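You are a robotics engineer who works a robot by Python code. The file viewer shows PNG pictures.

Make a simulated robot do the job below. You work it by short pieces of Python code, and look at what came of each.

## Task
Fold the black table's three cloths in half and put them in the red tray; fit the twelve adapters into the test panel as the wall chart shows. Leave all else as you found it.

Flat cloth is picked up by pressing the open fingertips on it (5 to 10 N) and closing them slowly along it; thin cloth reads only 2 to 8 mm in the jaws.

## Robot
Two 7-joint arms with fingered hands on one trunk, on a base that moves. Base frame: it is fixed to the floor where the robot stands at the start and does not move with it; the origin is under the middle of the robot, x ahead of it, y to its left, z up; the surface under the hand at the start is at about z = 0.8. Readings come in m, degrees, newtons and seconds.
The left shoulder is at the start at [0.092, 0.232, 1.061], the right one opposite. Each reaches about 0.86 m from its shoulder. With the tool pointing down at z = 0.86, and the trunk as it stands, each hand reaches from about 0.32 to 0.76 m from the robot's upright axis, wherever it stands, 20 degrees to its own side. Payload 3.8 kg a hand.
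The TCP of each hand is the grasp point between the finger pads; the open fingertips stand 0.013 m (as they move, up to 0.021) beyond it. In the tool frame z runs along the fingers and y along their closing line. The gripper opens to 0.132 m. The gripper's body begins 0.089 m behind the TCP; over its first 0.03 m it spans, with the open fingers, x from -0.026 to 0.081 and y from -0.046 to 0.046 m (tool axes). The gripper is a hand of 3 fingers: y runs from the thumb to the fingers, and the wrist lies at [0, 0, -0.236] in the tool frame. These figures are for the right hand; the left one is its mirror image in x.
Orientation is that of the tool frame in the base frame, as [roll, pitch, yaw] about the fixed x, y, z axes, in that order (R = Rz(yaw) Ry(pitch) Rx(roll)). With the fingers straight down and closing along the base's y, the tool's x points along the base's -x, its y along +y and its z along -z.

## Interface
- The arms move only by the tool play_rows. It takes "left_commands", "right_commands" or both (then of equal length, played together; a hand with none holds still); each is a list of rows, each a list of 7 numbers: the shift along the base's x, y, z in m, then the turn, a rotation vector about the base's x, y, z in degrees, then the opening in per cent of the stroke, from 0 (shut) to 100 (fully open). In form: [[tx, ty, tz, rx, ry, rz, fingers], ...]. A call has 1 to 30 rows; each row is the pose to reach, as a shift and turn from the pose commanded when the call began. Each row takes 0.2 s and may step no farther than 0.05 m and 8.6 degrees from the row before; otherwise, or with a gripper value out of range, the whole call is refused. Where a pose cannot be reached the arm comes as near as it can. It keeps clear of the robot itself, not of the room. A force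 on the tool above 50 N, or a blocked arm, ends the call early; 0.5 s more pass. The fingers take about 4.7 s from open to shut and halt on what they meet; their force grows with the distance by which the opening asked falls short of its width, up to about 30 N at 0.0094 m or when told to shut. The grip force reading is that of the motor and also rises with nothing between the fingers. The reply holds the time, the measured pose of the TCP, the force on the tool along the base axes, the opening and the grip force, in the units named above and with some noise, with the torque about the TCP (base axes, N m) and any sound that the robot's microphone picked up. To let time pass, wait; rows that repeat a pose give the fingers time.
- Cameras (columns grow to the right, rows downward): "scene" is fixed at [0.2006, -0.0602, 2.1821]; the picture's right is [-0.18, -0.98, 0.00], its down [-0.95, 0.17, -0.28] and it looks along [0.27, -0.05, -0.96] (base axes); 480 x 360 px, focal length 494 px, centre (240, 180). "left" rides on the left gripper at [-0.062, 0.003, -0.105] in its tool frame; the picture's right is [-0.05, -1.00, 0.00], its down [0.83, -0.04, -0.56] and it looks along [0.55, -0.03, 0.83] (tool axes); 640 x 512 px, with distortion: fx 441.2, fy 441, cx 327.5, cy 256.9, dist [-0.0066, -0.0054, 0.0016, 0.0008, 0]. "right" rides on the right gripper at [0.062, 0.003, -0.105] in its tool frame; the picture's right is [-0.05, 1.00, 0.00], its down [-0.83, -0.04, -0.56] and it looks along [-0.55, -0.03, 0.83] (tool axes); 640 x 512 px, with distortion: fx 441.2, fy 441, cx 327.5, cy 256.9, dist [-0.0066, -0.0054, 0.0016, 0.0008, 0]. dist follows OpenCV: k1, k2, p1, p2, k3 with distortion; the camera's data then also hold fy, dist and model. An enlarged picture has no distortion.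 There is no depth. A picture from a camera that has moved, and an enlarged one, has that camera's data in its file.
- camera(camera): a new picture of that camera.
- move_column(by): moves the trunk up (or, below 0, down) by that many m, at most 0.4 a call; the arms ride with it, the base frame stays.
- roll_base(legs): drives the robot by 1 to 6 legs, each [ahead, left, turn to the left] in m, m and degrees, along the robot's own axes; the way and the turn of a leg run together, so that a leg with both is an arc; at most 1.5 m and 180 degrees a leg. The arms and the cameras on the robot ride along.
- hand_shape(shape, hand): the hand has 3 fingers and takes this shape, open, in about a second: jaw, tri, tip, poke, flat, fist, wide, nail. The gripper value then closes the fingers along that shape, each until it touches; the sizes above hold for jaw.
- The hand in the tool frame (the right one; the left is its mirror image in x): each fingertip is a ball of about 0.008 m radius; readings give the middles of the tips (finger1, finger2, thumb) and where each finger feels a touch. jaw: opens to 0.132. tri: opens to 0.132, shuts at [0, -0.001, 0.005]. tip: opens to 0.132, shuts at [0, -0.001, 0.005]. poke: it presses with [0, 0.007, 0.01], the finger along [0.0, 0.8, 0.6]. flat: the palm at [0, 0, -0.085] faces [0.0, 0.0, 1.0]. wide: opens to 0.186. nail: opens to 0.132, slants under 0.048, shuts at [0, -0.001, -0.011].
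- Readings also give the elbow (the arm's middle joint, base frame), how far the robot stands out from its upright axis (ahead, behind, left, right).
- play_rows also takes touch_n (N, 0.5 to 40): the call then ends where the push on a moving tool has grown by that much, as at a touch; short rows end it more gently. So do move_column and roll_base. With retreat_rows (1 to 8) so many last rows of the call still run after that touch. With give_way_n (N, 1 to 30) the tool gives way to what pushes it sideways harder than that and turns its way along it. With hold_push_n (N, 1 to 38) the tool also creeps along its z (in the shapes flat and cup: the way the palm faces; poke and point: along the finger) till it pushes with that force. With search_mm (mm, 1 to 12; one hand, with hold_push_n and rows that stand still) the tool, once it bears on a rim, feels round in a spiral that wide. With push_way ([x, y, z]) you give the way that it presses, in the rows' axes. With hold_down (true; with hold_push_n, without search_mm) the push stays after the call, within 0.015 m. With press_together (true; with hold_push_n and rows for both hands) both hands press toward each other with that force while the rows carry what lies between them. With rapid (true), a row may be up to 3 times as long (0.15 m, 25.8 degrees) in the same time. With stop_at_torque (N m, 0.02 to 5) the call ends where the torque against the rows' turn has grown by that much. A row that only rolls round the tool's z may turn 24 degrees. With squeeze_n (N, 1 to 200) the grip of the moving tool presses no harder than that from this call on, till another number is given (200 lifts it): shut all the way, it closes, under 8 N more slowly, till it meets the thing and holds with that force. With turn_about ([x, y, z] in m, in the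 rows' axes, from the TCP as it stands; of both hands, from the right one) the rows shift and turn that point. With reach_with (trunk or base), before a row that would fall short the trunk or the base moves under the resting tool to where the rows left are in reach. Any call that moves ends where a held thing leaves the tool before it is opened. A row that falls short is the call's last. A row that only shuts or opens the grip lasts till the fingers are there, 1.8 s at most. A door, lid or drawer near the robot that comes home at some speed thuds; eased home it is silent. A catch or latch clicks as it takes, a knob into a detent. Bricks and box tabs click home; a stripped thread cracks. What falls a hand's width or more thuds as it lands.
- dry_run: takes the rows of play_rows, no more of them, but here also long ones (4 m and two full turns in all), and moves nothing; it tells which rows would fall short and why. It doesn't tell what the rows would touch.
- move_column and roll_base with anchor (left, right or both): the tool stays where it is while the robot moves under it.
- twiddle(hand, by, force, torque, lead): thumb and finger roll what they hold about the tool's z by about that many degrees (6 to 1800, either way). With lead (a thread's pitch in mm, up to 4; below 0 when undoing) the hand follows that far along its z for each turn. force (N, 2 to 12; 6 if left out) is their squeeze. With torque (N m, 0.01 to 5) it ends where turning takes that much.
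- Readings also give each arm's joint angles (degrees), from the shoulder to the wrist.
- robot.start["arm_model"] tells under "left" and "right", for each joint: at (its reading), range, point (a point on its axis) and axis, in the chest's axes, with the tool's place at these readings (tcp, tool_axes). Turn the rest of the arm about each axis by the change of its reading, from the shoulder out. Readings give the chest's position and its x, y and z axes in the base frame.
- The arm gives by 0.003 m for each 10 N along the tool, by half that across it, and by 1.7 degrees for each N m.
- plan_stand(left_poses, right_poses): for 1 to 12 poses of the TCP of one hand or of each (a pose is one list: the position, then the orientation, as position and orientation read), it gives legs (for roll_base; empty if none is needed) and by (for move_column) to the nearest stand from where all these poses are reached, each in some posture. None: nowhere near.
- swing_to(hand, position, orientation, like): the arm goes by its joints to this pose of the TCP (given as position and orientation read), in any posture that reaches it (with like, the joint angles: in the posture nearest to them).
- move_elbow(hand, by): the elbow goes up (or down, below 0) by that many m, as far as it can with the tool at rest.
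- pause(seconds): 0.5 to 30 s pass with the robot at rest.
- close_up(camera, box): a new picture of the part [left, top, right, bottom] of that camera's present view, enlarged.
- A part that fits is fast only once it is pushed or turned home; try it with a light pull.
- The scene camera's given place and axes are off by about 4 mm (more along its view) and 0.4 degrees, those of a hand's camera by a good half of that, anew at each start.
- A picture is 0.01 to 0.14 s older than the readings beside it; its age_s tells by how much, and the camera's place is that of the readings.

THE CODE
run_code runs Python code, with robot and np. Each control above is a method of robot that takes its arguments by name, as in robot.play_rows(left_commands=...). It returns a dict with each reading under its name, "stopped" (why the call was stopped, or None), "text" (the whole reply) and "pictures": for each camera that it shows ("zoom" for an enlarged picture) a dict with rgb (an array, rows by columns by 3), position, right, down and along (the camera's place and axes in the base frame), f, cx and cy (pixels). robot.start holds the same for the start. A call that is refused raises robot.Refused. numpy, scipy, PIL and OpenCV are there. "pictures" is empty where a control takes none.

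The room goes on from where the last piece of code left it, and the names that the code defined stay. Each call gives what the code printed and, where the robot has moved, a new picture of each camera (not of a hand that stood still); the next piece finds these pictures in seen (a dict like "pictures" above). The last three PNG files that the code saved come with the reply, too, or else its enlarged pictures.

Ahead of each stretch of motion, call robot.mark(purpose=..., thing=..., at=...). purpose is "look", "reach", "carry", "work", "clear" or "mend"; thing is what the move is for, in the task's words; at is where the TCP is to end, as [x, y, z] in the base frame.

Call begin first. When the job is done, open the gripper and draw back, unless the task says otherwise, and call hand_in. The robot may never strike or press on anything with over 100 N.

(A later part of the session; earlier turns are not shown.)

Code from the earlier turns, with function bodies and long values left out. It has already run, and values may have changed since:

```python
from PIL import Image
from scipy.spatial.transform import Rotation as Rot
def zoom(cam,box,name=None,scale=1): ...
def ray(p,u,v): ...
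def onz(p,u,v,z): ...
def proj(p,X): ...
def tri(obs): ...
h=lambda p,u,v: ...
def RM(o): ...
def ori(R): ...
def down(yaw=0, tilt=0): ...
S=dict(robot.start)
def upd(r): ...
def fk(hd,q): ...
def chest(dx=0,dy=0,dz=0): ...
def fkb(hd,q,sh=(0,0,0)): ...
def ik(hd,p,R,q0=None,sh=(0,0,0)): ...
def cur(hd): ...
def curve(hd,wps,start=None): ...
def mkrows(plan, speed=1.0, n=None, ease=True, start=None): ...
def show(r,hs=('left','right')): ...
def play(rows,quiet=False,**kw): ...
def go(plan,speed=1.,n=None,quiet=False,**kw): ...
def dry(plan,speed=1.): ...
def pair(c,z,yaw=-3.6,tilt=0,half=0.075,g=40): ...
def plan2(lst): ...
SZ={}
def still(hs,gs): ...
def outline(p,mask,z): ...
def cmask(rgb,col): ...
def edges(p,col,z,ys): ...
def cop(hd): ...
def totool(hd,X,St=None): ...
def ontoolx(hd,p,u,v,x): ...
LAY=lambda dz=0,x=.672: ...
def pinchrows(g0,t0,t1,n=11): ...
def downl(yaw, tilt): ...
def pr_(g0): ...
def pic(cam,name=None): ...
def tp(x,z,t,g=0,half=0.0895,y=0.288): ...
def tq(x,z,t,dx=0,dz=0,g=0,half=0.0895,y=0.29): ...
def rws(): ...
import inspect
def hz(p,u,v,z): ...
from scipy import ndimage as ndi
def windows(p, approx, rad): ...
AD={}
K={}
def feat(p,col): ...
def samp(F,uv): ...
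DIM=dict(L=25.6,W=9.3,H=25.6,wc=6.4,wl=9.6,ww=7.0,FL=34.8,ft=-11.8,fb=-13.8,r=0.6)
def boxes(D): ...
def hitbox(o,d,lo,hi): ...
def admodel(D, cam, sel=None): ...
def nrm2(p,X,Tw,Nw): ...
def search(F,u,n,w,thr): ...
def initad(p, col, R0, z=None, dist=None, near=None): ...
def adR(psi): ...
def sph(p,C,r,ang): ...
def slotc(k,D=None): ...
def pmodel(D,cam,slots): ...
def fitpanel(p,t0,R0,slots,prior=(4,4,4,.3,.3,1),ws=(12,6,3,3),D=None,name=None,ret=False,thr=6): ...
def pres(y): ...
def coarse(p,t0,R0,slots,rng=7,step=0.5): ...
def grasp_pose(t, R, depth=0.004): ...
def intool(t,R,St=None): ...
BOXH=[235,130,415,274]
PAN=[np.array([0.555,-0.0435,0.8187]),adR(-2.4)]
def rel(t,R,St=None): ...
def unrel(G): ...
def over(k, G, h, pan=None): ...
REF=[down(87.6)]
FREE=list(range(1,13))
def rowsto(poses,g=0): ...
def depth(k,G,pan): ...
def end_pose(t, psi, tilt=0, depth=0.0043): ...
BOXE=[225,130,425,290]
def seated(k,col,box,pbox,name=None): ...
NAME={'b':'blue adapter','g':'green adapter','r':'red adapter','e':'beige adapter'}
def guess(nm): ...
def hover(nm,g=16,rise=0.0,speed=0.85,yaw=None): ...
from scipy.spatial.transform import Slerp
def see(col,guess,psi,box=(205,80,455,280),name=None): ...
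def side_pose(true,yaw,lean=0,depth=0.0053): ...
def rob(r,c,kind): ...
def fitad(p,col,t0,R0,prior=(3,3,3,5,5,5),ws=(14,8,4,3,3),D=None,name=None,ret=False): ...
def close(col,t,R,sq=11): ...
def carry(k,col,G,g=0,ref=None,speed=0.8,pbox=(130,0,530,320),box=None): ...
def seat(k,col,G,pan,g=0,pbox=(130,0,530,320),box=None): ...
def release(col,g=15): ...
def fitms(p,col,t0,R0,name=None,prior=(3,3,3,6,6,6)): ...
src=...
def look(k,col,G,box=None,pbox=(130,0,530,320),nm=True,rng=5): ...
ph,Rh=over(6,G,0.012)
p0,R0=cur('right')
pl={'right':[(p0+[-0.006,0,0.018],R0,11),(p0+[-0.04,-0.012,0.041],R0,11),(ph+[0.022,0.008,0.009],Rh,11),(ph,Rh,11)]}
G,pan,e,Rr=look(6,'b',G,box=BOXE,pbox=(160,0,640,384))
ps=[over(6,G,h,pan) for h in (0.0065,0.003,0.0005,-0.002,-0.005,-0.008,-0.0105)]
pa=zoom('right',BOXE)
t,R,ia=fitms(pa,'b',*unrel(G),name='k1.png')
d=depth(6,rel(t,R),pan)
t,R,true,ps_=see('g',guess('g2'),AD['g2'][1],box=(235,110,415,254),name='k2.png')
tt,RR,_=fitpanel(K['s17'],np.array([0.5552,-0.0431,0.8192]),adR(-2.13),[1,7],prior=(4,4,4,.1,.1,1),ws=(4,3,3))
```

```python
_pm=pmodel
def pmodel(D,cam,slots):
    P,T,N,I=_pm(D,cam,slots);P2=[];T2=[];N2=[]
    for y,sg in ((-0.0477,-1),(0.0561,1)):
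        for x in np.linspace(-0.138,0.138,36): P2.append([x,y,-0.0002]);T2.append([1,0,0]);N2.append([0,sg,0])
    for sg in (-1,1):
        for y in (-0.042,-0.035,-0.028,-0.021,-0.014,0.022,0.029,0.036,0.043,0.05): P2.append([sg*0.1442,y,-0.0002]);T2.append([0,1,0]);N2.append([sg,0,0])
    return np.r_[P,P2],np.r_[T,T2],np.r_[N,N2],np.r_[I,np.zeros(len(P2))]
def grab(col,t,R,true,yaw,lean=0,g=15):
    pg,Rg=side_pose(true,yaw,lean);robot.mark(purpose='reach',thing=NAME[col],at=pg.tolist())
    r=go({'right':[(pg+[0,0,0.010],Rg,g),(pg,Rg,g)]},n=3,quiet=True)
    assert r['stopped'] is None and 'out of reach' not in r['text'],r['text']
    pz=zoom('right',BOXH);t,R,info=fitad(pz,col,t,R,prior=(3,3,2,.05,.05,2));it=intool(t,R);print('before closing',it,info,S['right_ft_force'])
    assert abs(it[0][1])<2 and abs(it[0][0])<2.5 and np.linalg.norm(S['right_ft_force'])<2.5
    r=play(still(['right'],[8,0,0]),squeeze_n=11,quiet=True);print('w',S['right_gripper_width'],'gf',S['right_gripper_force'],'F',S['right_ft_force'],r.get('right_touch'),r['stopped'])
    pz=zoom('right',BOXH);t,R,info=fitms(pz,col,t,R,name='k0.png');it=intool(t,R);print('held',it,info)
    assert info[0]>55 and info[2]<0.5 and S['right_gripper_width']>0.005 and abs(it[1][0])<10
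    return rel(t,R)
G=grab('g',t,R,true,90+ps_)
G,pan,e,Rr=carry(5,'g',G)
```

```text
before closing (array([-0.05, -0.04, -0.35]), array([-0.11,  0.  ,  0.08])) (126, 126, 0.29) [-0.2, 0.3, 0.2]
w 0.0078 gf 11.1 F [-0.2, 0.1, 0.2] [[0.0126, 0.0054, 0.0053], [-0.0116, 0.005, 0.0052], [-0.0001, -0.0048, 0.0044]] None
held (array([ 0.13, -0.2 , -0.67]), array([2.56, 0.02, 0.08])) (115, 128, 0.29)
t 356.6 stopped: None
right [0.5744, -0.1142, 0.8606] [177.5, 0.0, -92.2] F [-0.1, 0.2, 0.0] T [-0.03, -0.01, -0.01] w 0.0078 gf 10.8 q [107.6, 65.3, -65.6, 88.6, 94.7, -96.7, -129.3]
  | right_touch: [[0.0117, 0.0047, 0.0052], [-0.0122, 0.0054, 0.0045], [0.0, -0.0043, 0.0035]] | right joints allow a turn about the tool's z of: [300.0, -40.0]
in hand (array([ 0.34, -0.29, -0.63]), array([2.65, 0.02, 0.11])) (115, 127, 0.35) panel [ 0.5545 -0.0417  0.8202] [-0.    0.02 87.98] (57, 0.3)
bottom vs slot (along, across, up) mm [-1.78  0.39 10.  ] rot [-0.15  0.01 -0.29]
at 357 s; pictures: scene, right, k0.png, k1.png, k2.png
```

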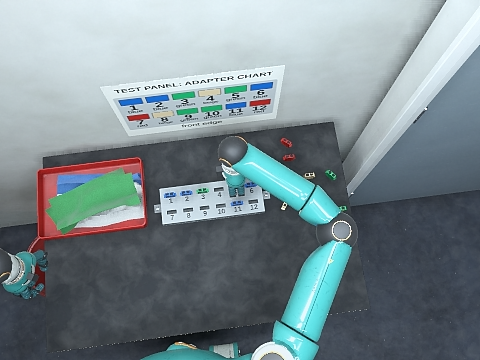

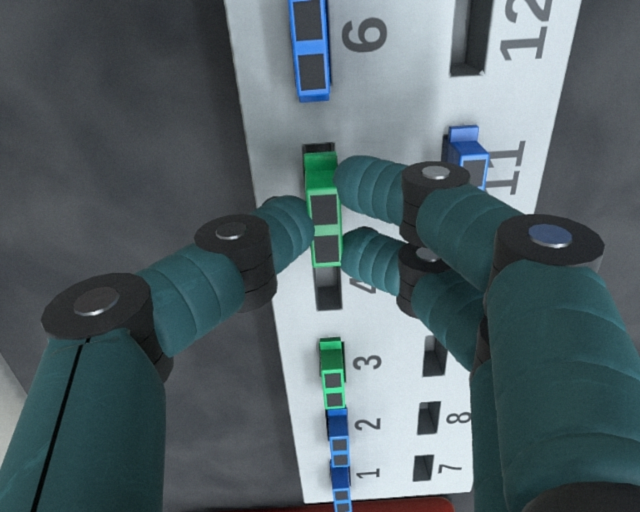

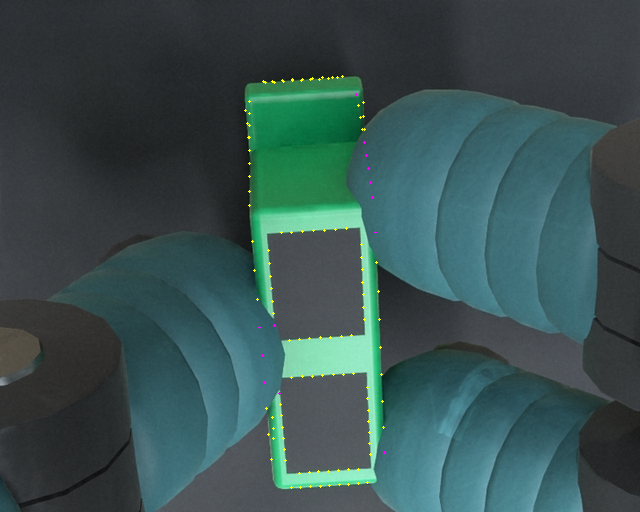

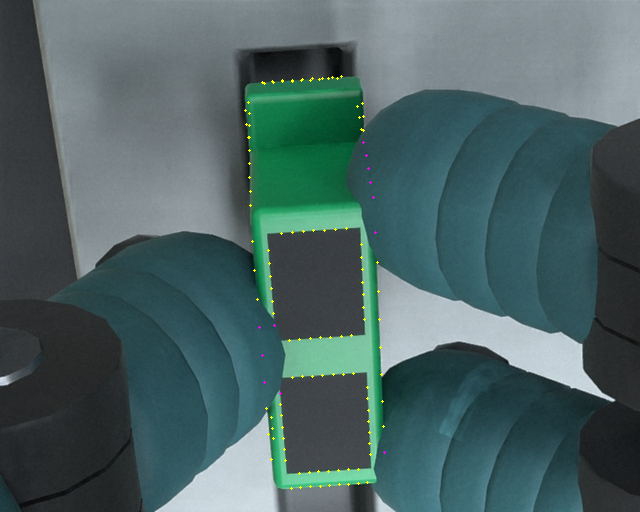

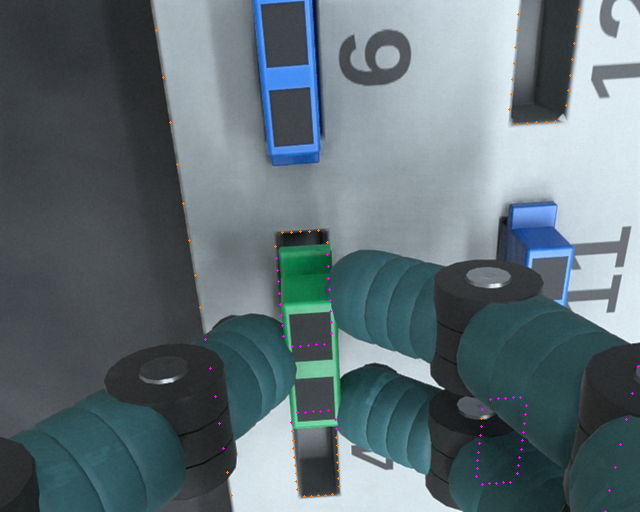

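```python
def finish(k,col,G,pan,nxt=None,yaw=None):
    G2,d=seat(k,col,G,pan)
    da=depth(k,G,pan)
    assert da[2]<-10.6 and d[2]<-10.3,'not home'
    FREE.remove(k);release(col)
    if nxt:
        r=hover(nxt,rise=0.02,yaw=yaw)
        return see(nxt[0],guess(nxt),AD[nxt][1],box=(235,110,415,254),name='k2.png')
for nm in ('r2','r1','e1','g3','g4'):
    q,err=ik('right',guess(nm),down(90+AD[nm][1]));print(nm,q.round(0),round(err,1),robot.dry_run(right_commands=[np.r_[guess(nm)+[0,0,0.01]-cur('right')[0],(down(90+AD[nm][1])*cur('right')[1].inv()).as_rotvec(degrees=True),0].tolist()])['text'].split('\n')[0][:140])
t,R,true,ps_=finish(5,'g',G,pan,'r2')
```

```text
r2 [ 103.   71.  -67.   64.   92.  -91. -160.] 0.0 every row is in reach
r1 [ 108.   59.  -69.   40.   89.  -92. -130.] 0.0 every row is in reach
e1 [  96.   85.  -66.   80.   96.  -87. -159.] 0.0 every row is in reach
g3 [  95.   89.  -68.   73.   98.  -86. -118.] 0.0 every row is in reach
g4 [  95.  108.  -76.   99.  104.  -77. -169.] 0.0 every row is in reach
t 358.5 stopped: None
right [0.5752, -0.1122, 0.8388] [177.5, 0.1, -91.7] F [-0.2, -0.3, 3.6] T [-0.02, -0.01, -0.01] w 0.008 gf 11.2 q [105.4, 64.6, -66.0, 88.7, 93.2, -94.6, -129.8]
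  | right_touch: [[0.0111, 0.0058, 0.0046], [-0.0123, 0.0046, 0.0039], [-0.0001, -0.004, 0.0027]] | right joints allow a turn about the tool's z of: [300.0, -40.0]
by the arm [  0.32  -0.33 -11.79]
by the camera [  0.24  -0.55 -11.72] rot [-0.1 -0.1  0. ] (array([ 0.42, -0.55, -0.71]), array([2.56, 0.02, 0.29])) (116, 127, 0.32)
t 361.3 stopped: None
right [0.6378, -0.2858, 0.8488] [179.9, 0.2, -92.6] F [-0.2, 0.2, 0.2] T [-0.04, -0.03, -0.01] w 0.0225 gf 0.0 q [104.3, 70.9, -65.2, 62.9, 91.3, -94.0, -160.9]
  | right joints allow a turn about the tool's z of: [330.0, -10.0]
adapter [ 0.6402 -0.2837  0.828 ] -2.1 [ 0. -0.] (108, 108, 0.22) sep 12.73
at 361 s; pictures: scene, right, k1.png, k2.png
```

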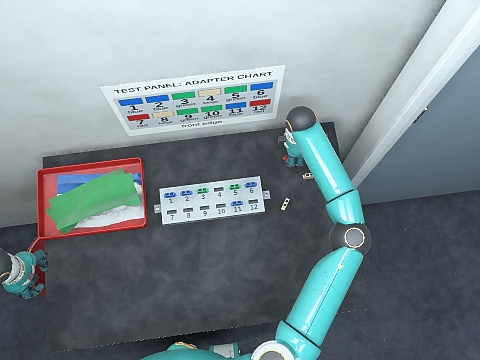

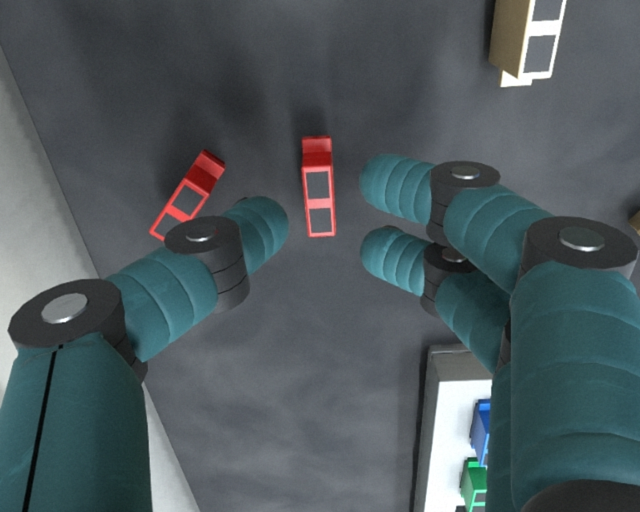

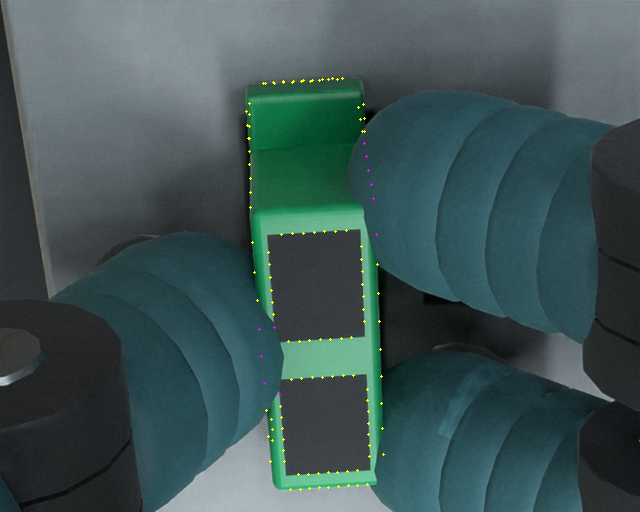

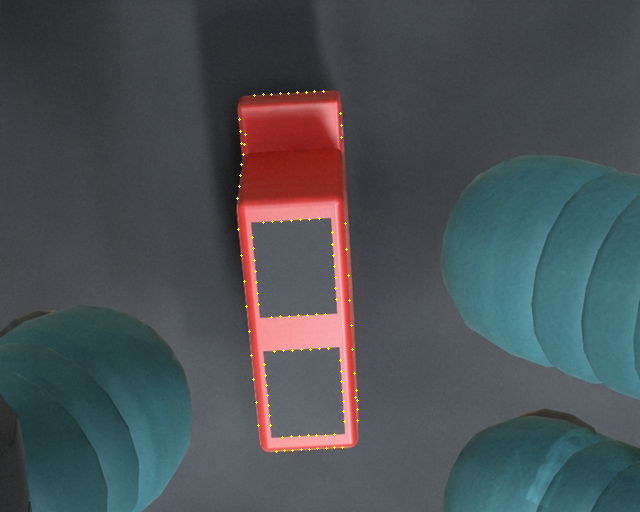

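```python
G=grab('r',t,R,true,90+ps_,g=13)
G,pan,e,Rr=carry(12,'r',G)
```

```text
before closing (array([ 0.23, -0.01, -0.8 ]), array([ 0.09,  0.1 , -0.08])) (126, 126, 0.29) [-0.2, 0.2, 0.1]
w 0.0094 gf 11.3 F [-0.2, 0.2, 0.2] [[0.011, 0.0049, 0.0038], [-0.0123, 0.0056, 0.0043], [0.0003, -0.0039, 0.0031]] None
held (array([ 0.49, -0.18, -1.23]), array([ 2.79,  0.  , -0.26])) (119, 127, 0.33)
t 365.8 stopped: None
right [0.5245, -0.1574, 0.8605] [177.3, 0.0, -92.5] F [-0.1, 0.1, 0.1] T [-0.02, -0.02, -0.01] w 0.0092 gf 11.6 q [104.3, 77.2, -64.5, 101.8, 97.9, -94.8, -127.6]
  | right_touch: [[0.0115, 0.005, 0.0033], [-0.0126, 0.0052, 0.0043], [-0.0001, -0.0056, 0.0027]] | right joints allow a turn about the tool's z of: [300.0, -40.0]
in hand (array([ 0.37, -0.47, -1.23]), array([ 2.48,  0.05, -0.39])) (122, 131, 0.34) panel [ 0.5541 -0.0413  0.8197] [ 0.    0.   87.81] (21, 0.23)
bottom vs slot (along, across, up) mm [-1.09 -0.21 10.97] rot [0.22 0.04 0.08]
at 366 s; pictures: scene, right, k0.png, k1.png, k2.png
```

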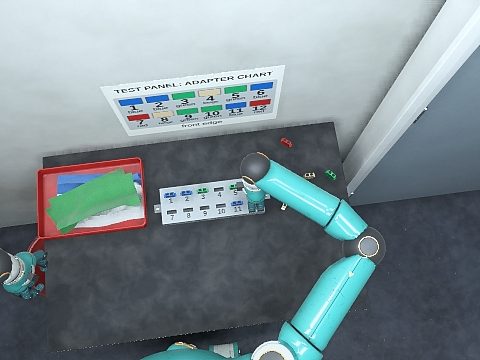

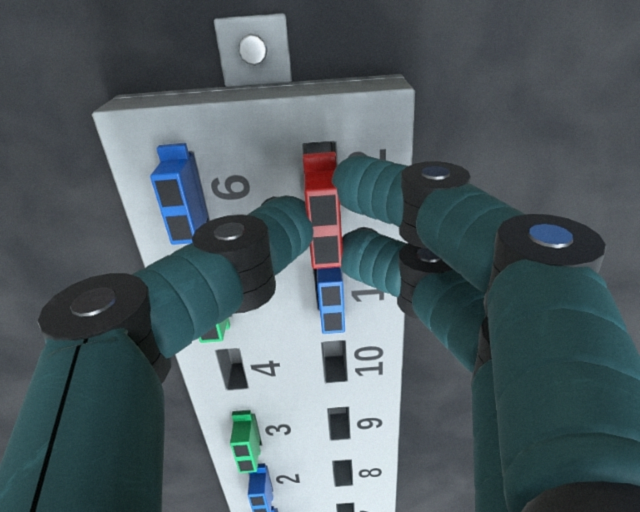

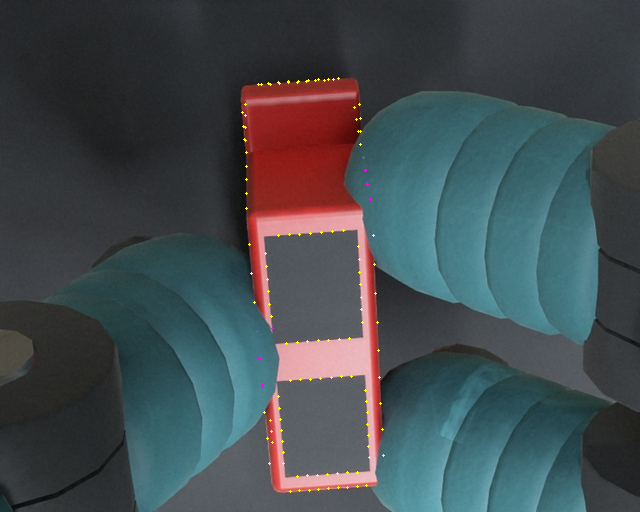

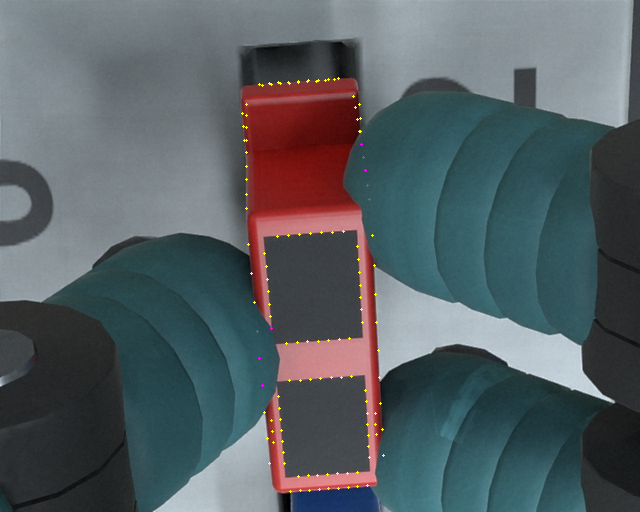

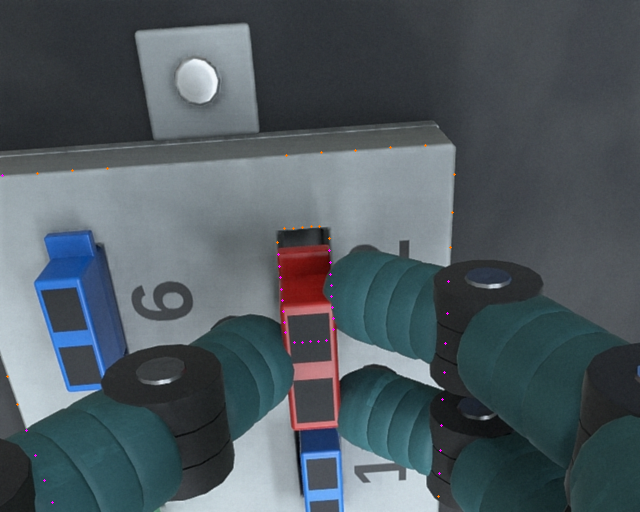

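```python
def hover(nm,g=15,rise=0.0,speed=0.85,yaw=None,lean=0):
    c=guess(nm)+[0.002,0.0015,0];pg,Rg=side_pose(c,90+AD[nm][1] if yaw is None else yaw,lean);p0,R0=cur('right');ph=pg+[0,0,0.0215]
    robot.mark(purpose='reach',thing=NAME[nm[0]],at=ph.tolist())
    d=ph-p0;d[2]=0;u=d/np.linalg.norm(d);sl=Slerp([0,1],Rot.concatenate([R0,Rg]))
    wp=[(p0+[0,0,rise],R0,g)] if rise else []
    wp+=[(np.r_[(p0+0.35*d)[:2],0.872],sl(0.35),g),(np.r_[(ph-0.018*u)[:2],0.864],sl(0.97),g),(ph,Rg,g)]
    return go({'right':wp},speed=speed)
def finish(k,col,G,pan,nxt=None,**kw):
    G2,d=seat(k,col,G,pan)
    da=depth(k,G,pan)
    assert da[2]<-10.4 and d[2]<-10.1,'not home'
    FREE.remove(k);release(col)
    if nxt:
        r=hover(nxt,rise=0.02,**kw)
        return see(nxt[0],guess(nxt),AD[nxt][1],box=(235,110,415,254),name='k2.png')
t,R,true,ps_=finish(12,'r',G,pan,'r1',lean=-7)
```

```text
t 367.7 stopped: None
right [0.5246, -0.1563, 0.8379] [177.8, -0.1, -92.5] F [-0.1, -0.1, 3.4] T [-0.03, -0.01, 0.0] w 0.0095 gf 10.7 q [101.8, 76.7, -65.0, 102.7, 95.7, -92.1, -127.1]
  | right_touch: [[0.0109, 0.0045, 0.0037], [-0.0122, 0.0047, 0.004], [-0.0003, -0.0052, 0.003]] | right joints allow a turn about the tool's z of: [300.0, -40.0]
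by the arm [ -0.04  -0.53 -11.62]
by the camera [  0.34  -0.25 -11.39] rot [ 0.2 -0.   0.1] (array([ 0.08, -0.43, -1.46]), array([ 1.96, -0.13, -0.39])) (119, 128, 0.29)
t 370.8 stopped: None
right [0.6858, -0.2855, 0.8483] [179.7, 6.9, -134.6] F [-0.4, 0.5, 0.2] T [-0.09, -0.06, -0.02] w 0.0211 gf 0.1 q [107.1, 64.5, -65.8, 46.9, 93.1, -89.3, -128.3]
  | right joints allow a turn about the tool's z of: [300.0, -40.0]
adapter [ 0.6873 -0.2845  0.8278] -44.2 [ 0. -0.] (117, 117, 0.3) sep 12.77
at 371 s; pictures: scene, right, k1.png, k2.png
```

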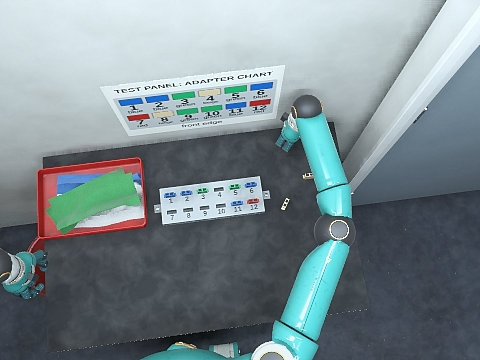

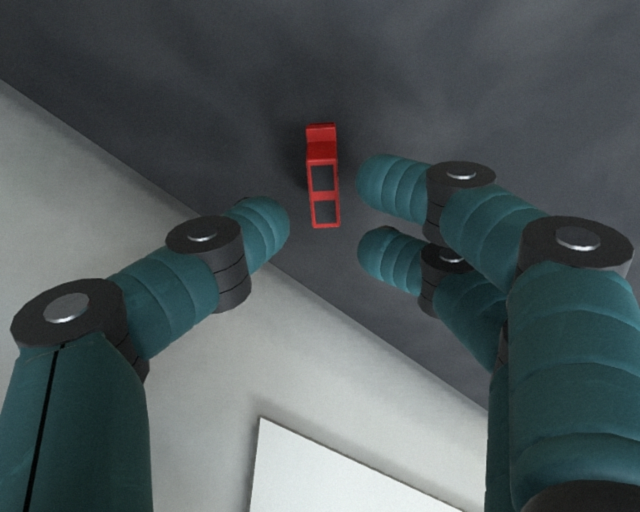

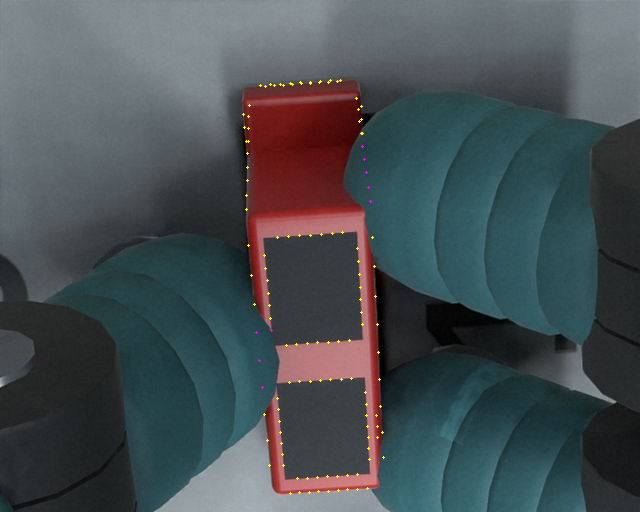

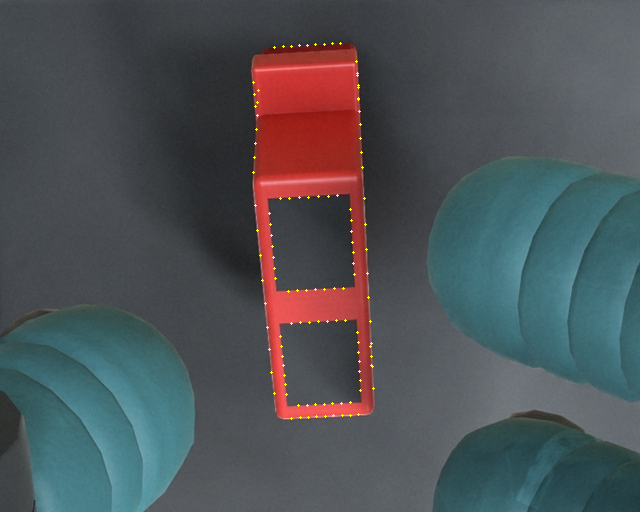

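```python
G=grab('r',t,R,true+[0,0,0.0005],90+ps_,lean=-7)
PAN[0]=np.array([0.555,-0.0445,0.8196])
G,pan,e,Rr=carry(7,'r',G,speed=0.9)
```

```text
before closing (array([ 0.22, -0.4 ,  0.69]), array([ 0.08,  6.87, -0.22])) (116, 116, 0.35) [-0.3, 0.2, 0.2]
w 0.005 gf 10.9 F [-0.3, 0.2, 0.7] [[0.0107, 0.0049, 0.0048], [-0.0124, 0.0052, 0.0049], [-0.0001, -0.0041, 0.0042]] None
held (array([-0.2 ,  0.06,  0.66]), array([ 1.68,  6.54, -1.05])) (104, 118, 0.13)
Traceback (most recent call last):
  File "code184", line 1, in <module>
    G=grab('r',t,R,true+[0,0,0.0005],90+ps_,lean=-7)
  File "code180", line 17, in grab
    assert info[0]>55 and info[2]<0.5 and S['right_gripper_width']>0.005 and abs(it[1][0])<10
           ^^^^^^^^^^^^^^^^^^^^^^^^^^^^^^^^^^^^^^^^^^^^^^^^^^^^^^^^^^^^^^^^^^^^^^^^^^^^^^^^^^
AssertionError
at 374 s; pictures: scene, right, k0.png
```

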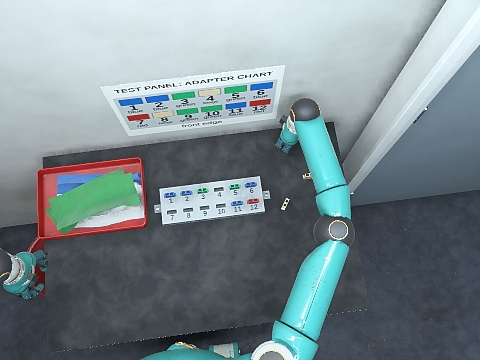

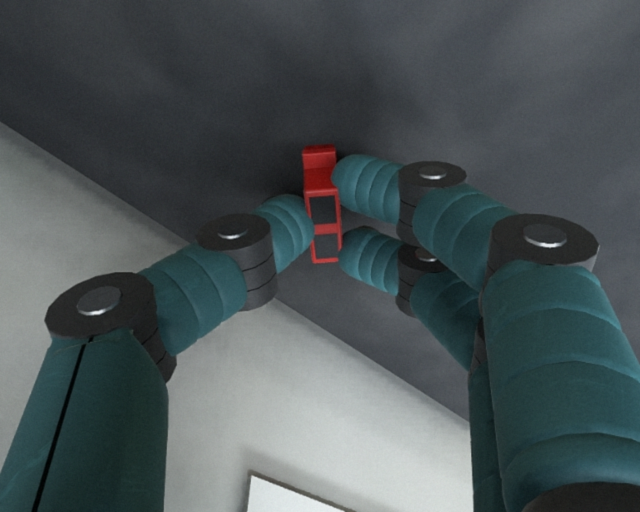

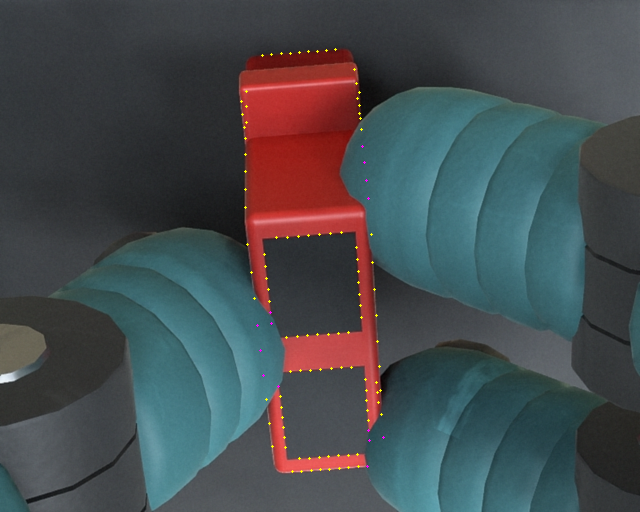

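```python
exec(inspect.getsource(grab).replace("S['right_gripper_width']>0.005","S['right_gripper_width']>0.003"))
pz=zoom('right',BOXH);t,R,info=fitms(pz,'r',t,R);print(intool(t,R),info);G=rel(t,R)
PAN[0]=np.array([0.555,-0.0445,0.8196])
G,pan,e,Rr=carry(7,'r',G,speed=0.9)
```

```text
(array([-0.21,  0.06,  0.66]), array([ 1.65,  6.53, -1.07])) (103, 117, 0.15)
t 377.0 stopped: None
right [0.5336, 0.0701, 0.8617] [178.6, 6.9, -93.0] F [-0.2, 0.2, 0.1] T [-0.04, -0.02, 0.0] w 0.005 gf 11.2 q [112.5, 48.0, -66.3, 93.2, 94.7, -90.6, -106.6]
  | right_touch: [[0.0111, 0.0052, 0.0046], [-0.0122, 0.0052, 0.0048], [0.0, -0.0031, 0.0036]] | right joints allow a turn about the tool's z of: [280.0, -60.0]
in hand (array([-0.01, -0.4 ,  0.7 ]), array([ 1.7 ,  6.65, -1.06])) (104, 118, 0.15) panel [ 0.5548 -0.0427  0.8199] [-0.   -0.02 87.87] (42, 0.27)
bottom vs slot (along, across, up) mm [-1.89 -0.3  10.27] rot [-0.37 -0.24  0.25]
at 377 s; pictures: scene, right, k1.png, k2.png
```

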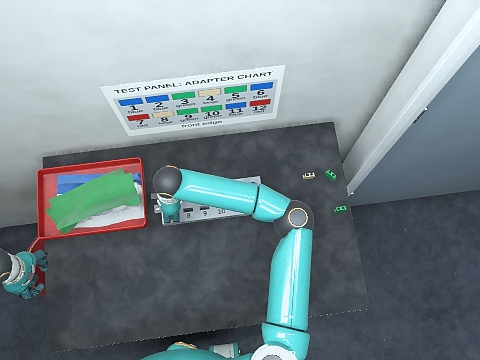

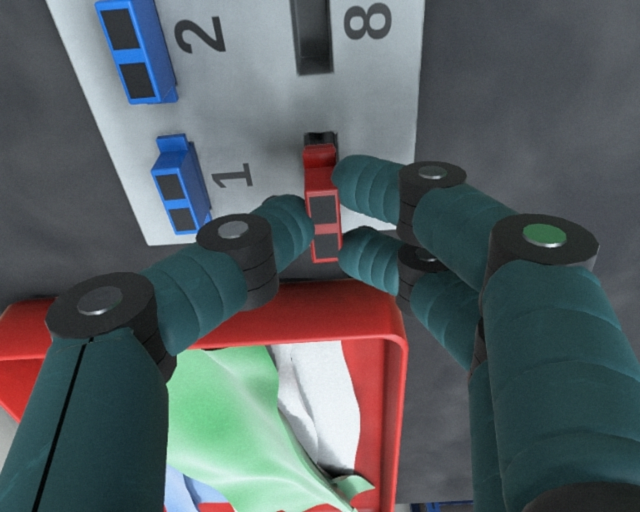

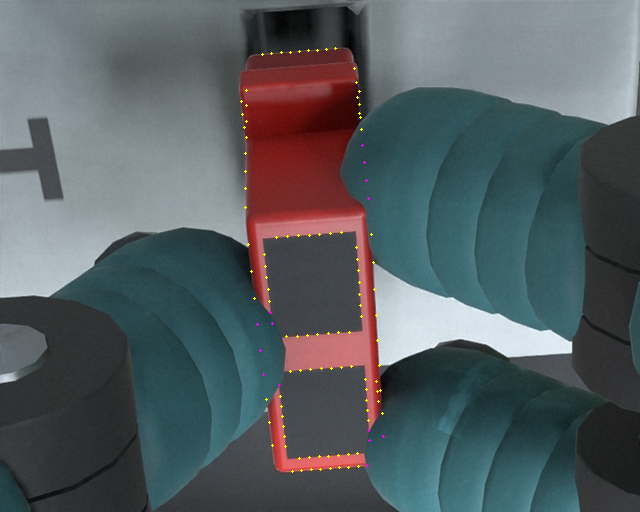

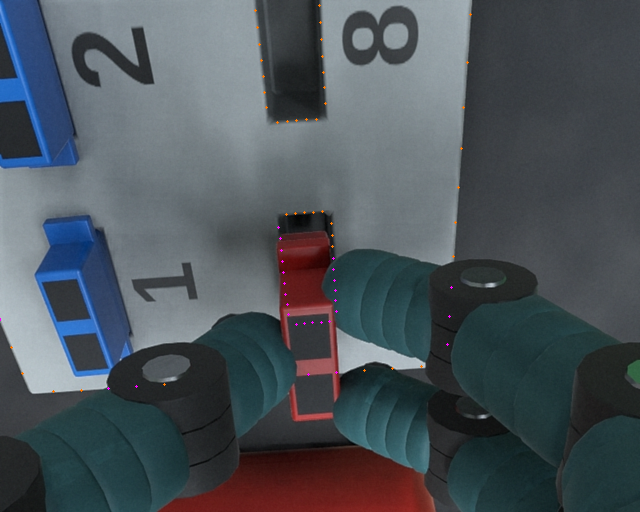

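```python
t,R,true,ps_=finish(7,'r',G,pan,'e1')
```

```text
t 378.8 stopped: None
right [0.5344, 0.0723, 0.8398] [178.1, 6.6, -93.0] F [-0.2, -0.4, 3.8] T [-0.04, -0.01, -0.01] w 0.005 gf 10.6 q [110.7, 46.9, -67.2, 92.4, 93.2, -89.3, -106.9]
  | right_touch: [[0.0111, 0.0055, 0.0053], [-0.0121, 0.0048, 0.0047], [0.0001, -0.0043, 0.004]] | right joints allow a turn about the tool's z of: [280.0, -60.0]
by the arm [  0.17  -0.74 -11.65]
by the camera [  2.93  -0.25 -13.71] rot [ 1.1 -2.3  0.6] (array([-1.39, -0.45,  2.97]), array([ 0.66,  4.31, -1.39])) (103, 117, 0.43)
t 382.8 stopped: None
right [0.5741, -0.3292, 0.8479] [-179.9, -0.2, -92.9] F [0.0, 0.2, 0.3] T [-0.04, 0.0, 0.0] w 0.0183 gf 0.2 q [97.1, 85.0, -63.8, 79.7, 95.3, -90.4, -158.3]
  | right joints allow a turn about the tool's z of: [330.0, -10.0]
Traceback (most recent call last):
  File "code186", line 1, in <module>
    t,R,true,ps_=finish(7,'r',G,pan,'e1')
                 ~~~~~~^^^^^^^^^^^^^^^^^^
  File "code183", line 15, in finish
    return see(nxt[0],guess(nxt),AD[nxt][1],box=(235,110,415,254),name='k2.png')
  File "code169", line 3, in see
    t0,Ri,sep=initad(p,col,adR(psi),g[2],near=proj(p,g))
              ~~~~~~^^^^^^^^^^^^^^^^^^^^^^^^^^^^^^^^^^^^
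  File "code140", line 78, in initad
    if near is not None: C=C[np.argsort(np.linalg.norm(C-near,axis=1))]
                                                       ~^~~~~
ValueError: operands could not be broadcast together with shapes (0,) (2,)
at 383 s; pictures: scene, right, k1.png
```

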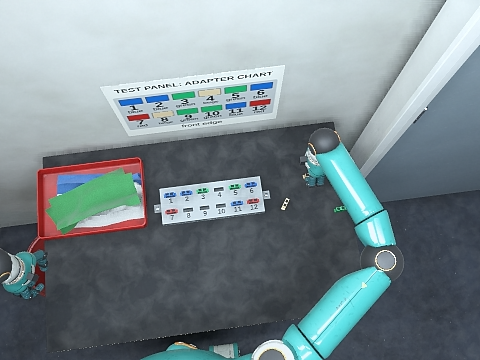

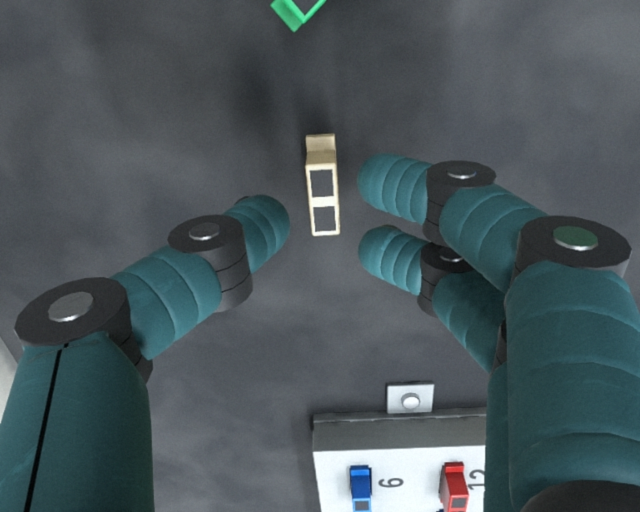

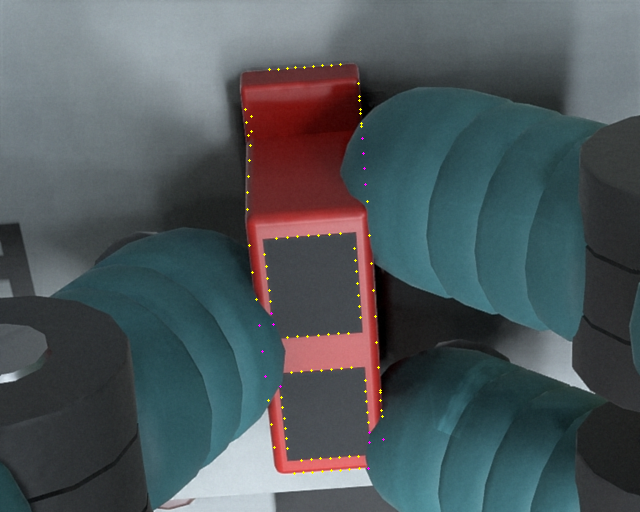

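```python
p=zoom('right',[235,110,415,254],'k1.png');a=p['rgb']
print([(uv,a[uv[1],uv[0]].tolist()) for uv in ((305,100),(305,130),(305,170),(305,205),(312,322),(310,260),(200,100),(500,250))])
_feat=feat
def feat(p,col):
    if col!='e': return _feat(p,col)
    im=ndi.gaussian_filter(p['rgb'].astype(float),(1,1,0));R_,B_=im[...,0],im[...,2]
    return np.maximum(R_-B_+6,np.clip((R_-175)*0.55,0,45)*np.clip((R_-B_+8)/6,0,1))
Image.fromarray(np.clip(feat(p,'e')*4,0,255).astype('uint8')).save('k0.png')
t,R,true,ps_=see('e',guess('e1'),AD['e1'][1],box=(235,110,415,254),name='k2.png')
```

```text
[((305, 100), [194, 186, 162]), ((305, 130), [140, 132, 105]), ((305, 170), [131, 122, 94]), ((305, 205), [228, 226, 209]), ((312, 322), [230, 235, 223]), ((310, 260), [76, 82, 85]), ((200, 100), [61, 65, 68]), ((500, 250), [57, 101, 108])]
adapter [ 0.5751 -0.3281  0.8276] -2.1 [ 0. -0.] (108, 108, 0.12) sep 12.68
at 383 s; pictures: k1.png, k0.png, k2.png
```

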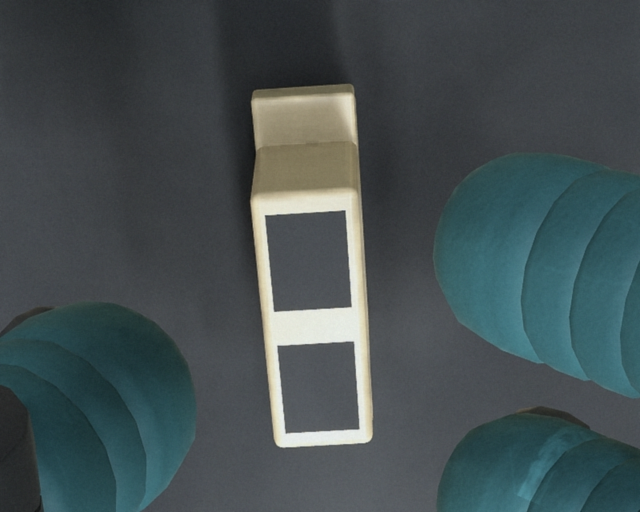

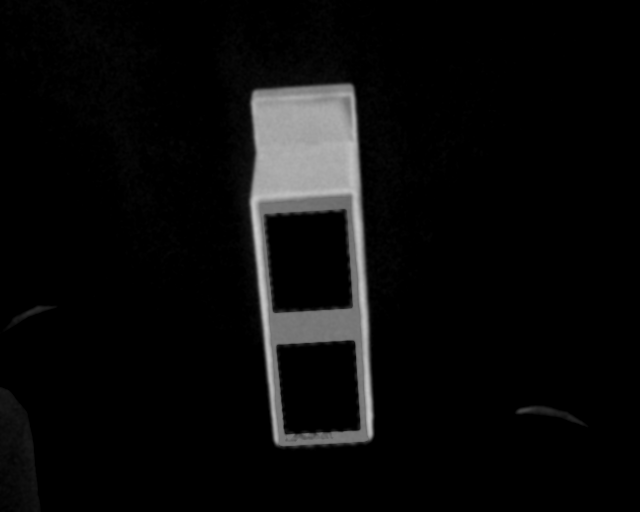

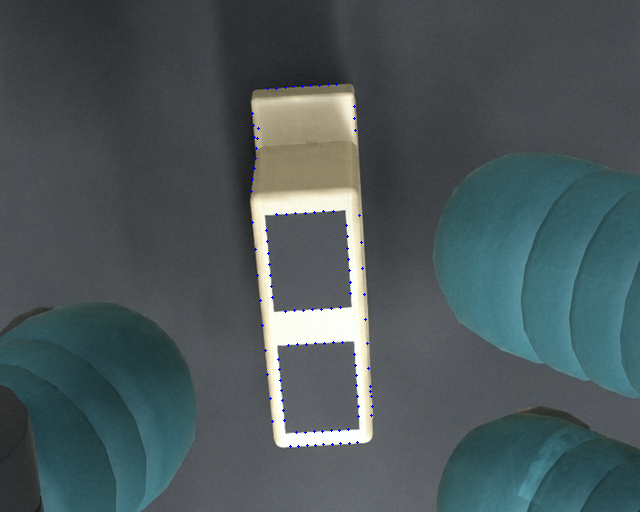

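```python
G=grab('e',t,R,true,90+ps_)
PAN[0]=np.array([0.5547,-0.042,0.8199])
G,pan,e,Rr=carry(4,'e',G,speed=0.85)
```

```text
before closing (array([ 0.61, -0.14, -0.42]), array([-0.01, -0.19, -0.35])) (122, 126, 0.24) [-0.1, 0.2, 0.2]
w 0.0127 gf 11.0 F [0.2, 0.1, 0.5] [[0.0111, 0.0053, 0.0029], [-0.012, 0.0044, 0.0034], [0.0, -0.0037, 0.0027]] None
held (array([ 0.68,  0.44, -0.25]), array([ 3.78,  0.12, -0.28])) (111, 126, 0.31)
t 388.0 stopped: None
right [0.5773, -0.0661, 0.861] [176.3, 0.2, -92.1] F [-0.1, 0.1, 0.0] T [-0.02, -0.01, -0.01] w 0.0125 gf 11.1 q [109.0, 58.1, -65.3, 85.2, 94.2, -98.3, -125.7]
  | right_touch: [[0.0115, 0.0064, 0.0044], [-0.0115, 0.0059, 0.0036], [0.0, -0.0043, 0.002]] | right joints allow a turn about the tool's z of: [300.0, -40.0]
in hand (array([ 0.56,  0.53, -0.45]), array([ 4.14,  0.14, -0.63])) (110, 126, 0.32) panel [ 0.5548 -0.0422  0.8204] [ 0.    0.01 87.86] (34, 0.46)
bottom vs slot (along, across, up) mm [ 0.55  0.27 10.09] rot [-0.45 -0.09  0.68]
at 388 s; pictures: scene, right, k0.png, k1.png, k2.png
```

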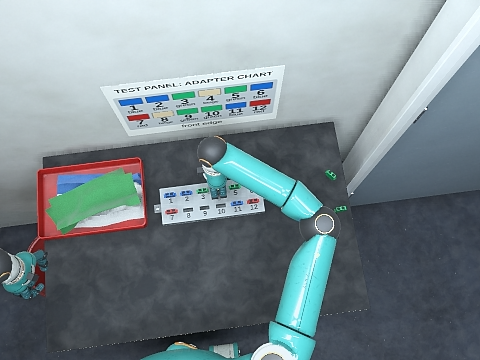

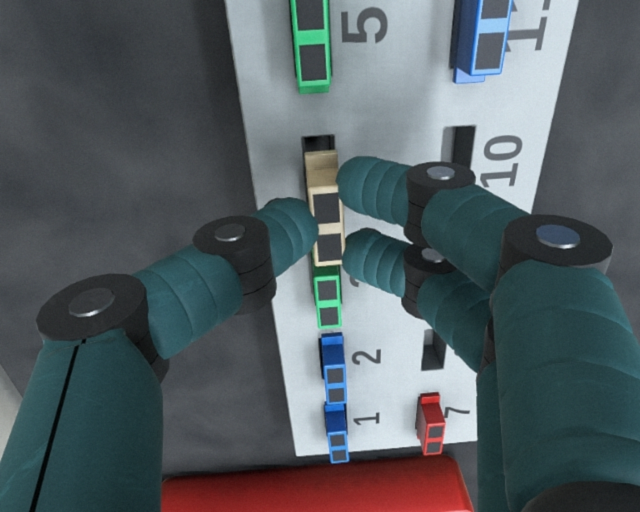

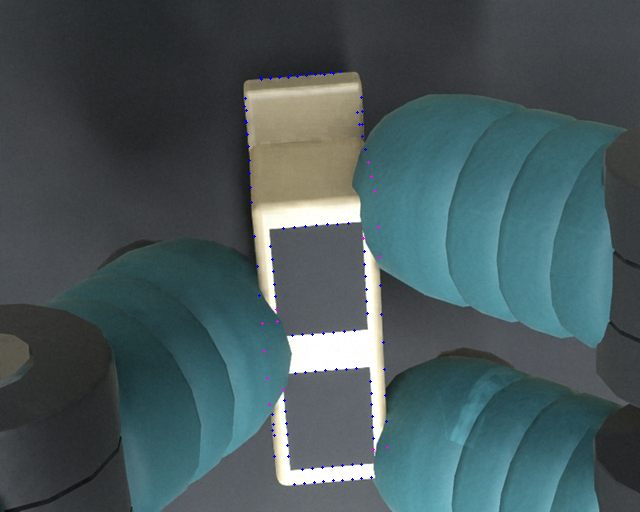

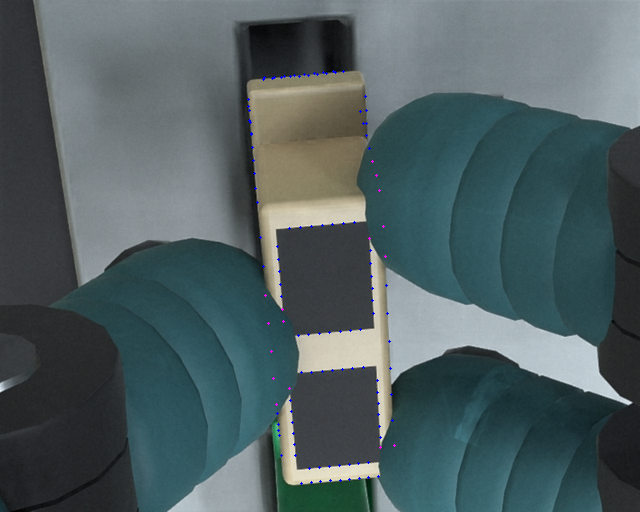

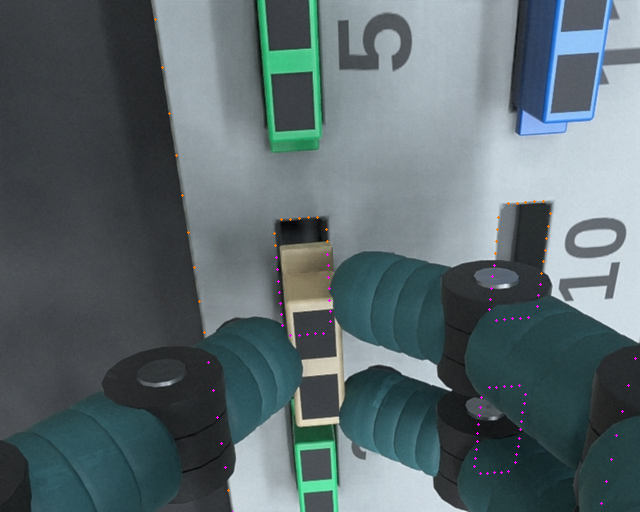

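```python
ps=pic('scene');print('door foot',[onz(ps,*uv,0).round(2) for uv in ((352,215),(400,203),(478,189))])
t,R,true,ps_=finish(4,'e',G,pan,'g3')
```

```text
door foot [array([ 0.57, -0.64,  0.  ]), array([ 0.59, -0.87,  0.  ]), array([ 0.59, -1.23,  0.  ])]
t 390.0 stopped: None
right [0.5781, -0.0669, 0.8391] [175.8, 0.3, -92.5] F [0.1, 0.2, 2.3] T [-0.04, 0.0, -0.01] w 0.0125 gf 10.9 q [108.2, 58.1, -67.4, 85.0, 94.1, -95.7, -125.8]
  | right_touch: [[0.0109, 0.006, 0.0053], [-0.0122, 0.0058, 0.0025], [0.0003, -0.0037, 0.0018]] | right joints allow a turn about the tool's z of: [300.0, -40.0]
by the arm [ -0.16  -0.3  -11.81]
by the camera [ -0.24  -0.1  -11.84] rot [ 0.1 -0.1  0.1] (array([ 0.59,  0.69, -0.41]), array([ 4.08,  0.25, -0.44])) (111, 126, 0.19)
t 393.6 stopped: None
right [0.566, -0.392, 0.8488] [-179.8, -0.1, -143.8] F [-0.2, 0.3, 0.0] T [-0.05, -0.02, 0.0] w 0.0197 gf 0.0 q [98.1, 88.9, -67.4, 72.7, 97.8, -89.2, -117.9]
  | right joints allow a turn about the tool's z of: [290.0, -50.0]
adapter [ 0.5667 -0.3905  0.8277] -53.2 [ 0. -0.] (117, 117, 0.3) sep 12.68
at 394 s; pictures: scene, right, k1.png, k2.png
```

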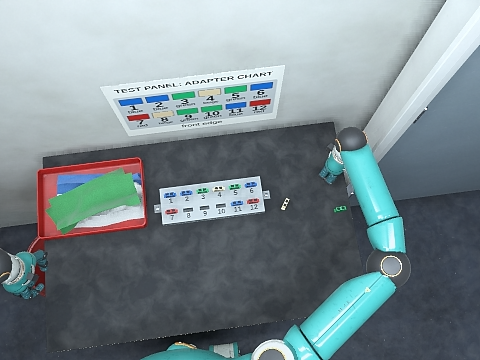

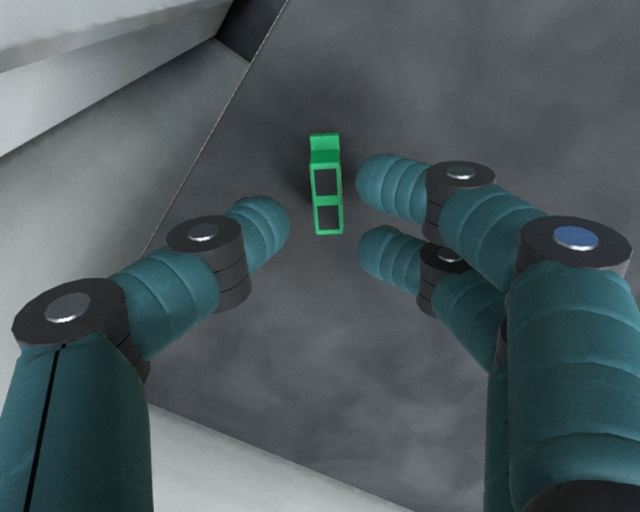

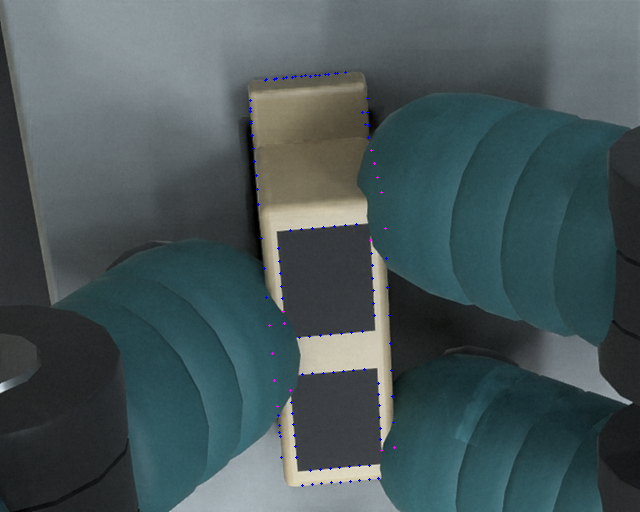

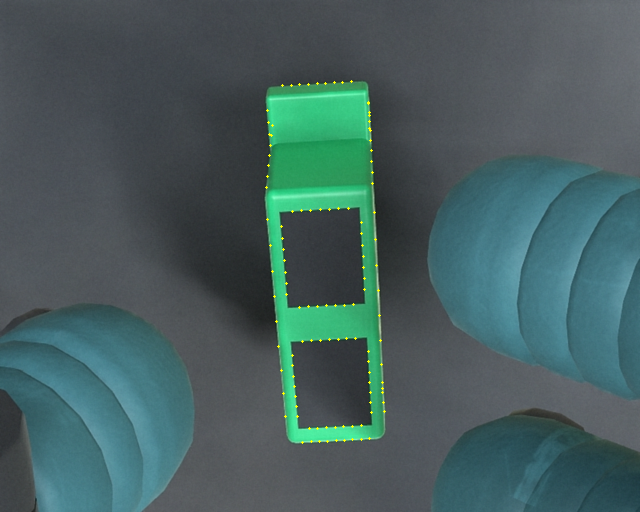

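```python
G=grab('g',t,R,true,90+ps_)
G,pan,e,Rr=carry(10,'g',G,speed=0.85)
```

```text
before closing (array([ 1.  , -0.36, -0.08]), array([ 0.08,  0.01, -0.2 ])) (126, 126, 0.32) [-0.2, 0.2, 0.0]
w 0.0108 gf 11.2 F [0.0, 0.1, -0.1] [[0.0105, 0.0041, 0.004], [-0.0124, 0.0048, 0.0033], [-0.0005, -0.0057, 0.0024]] None
held (array([ 0.03,  0.02, -1.06]), array([ 3.49,  0.06, -0.36])) (117, 127, 0.31)
t 399.1 stopped: None
right [0.5289, -0.0651, 0.8603] [176.4, -0.1, -92.7] F [-0.1, 0.2, -0.1] T [-0.04, -0.02, -0.01] w 0.0091 gf 11.1 q [108.8, 63.8, -65.2, 99.0, 97.0, -97.2, -116.6]
  | right_touch: [[0.0115, 0.0043, 0.0032], [-0.0118, 0.004, 0.0047], [-0.0005, -0.0051, 0.0029]] | right joints allow a turn about the tool's z of: [290.0, -50.0]
in hand (array([ 0.39, -0.8 , -0.81]), array([ 4.01, -0.08, -0.01])) (115, 126, 0.36) panel [ 0.5543 -0.0422  0.8199] [ 0.   -0.02 87.9 ] (36, 0.28)
bottom vs slot (along, across, up) mm [-0.07 -1.46 10.15] rot [-0.41  0.05 -0.59]
at 399 s; pictures: scene, right, k0.png, k1.png, k2.png
```

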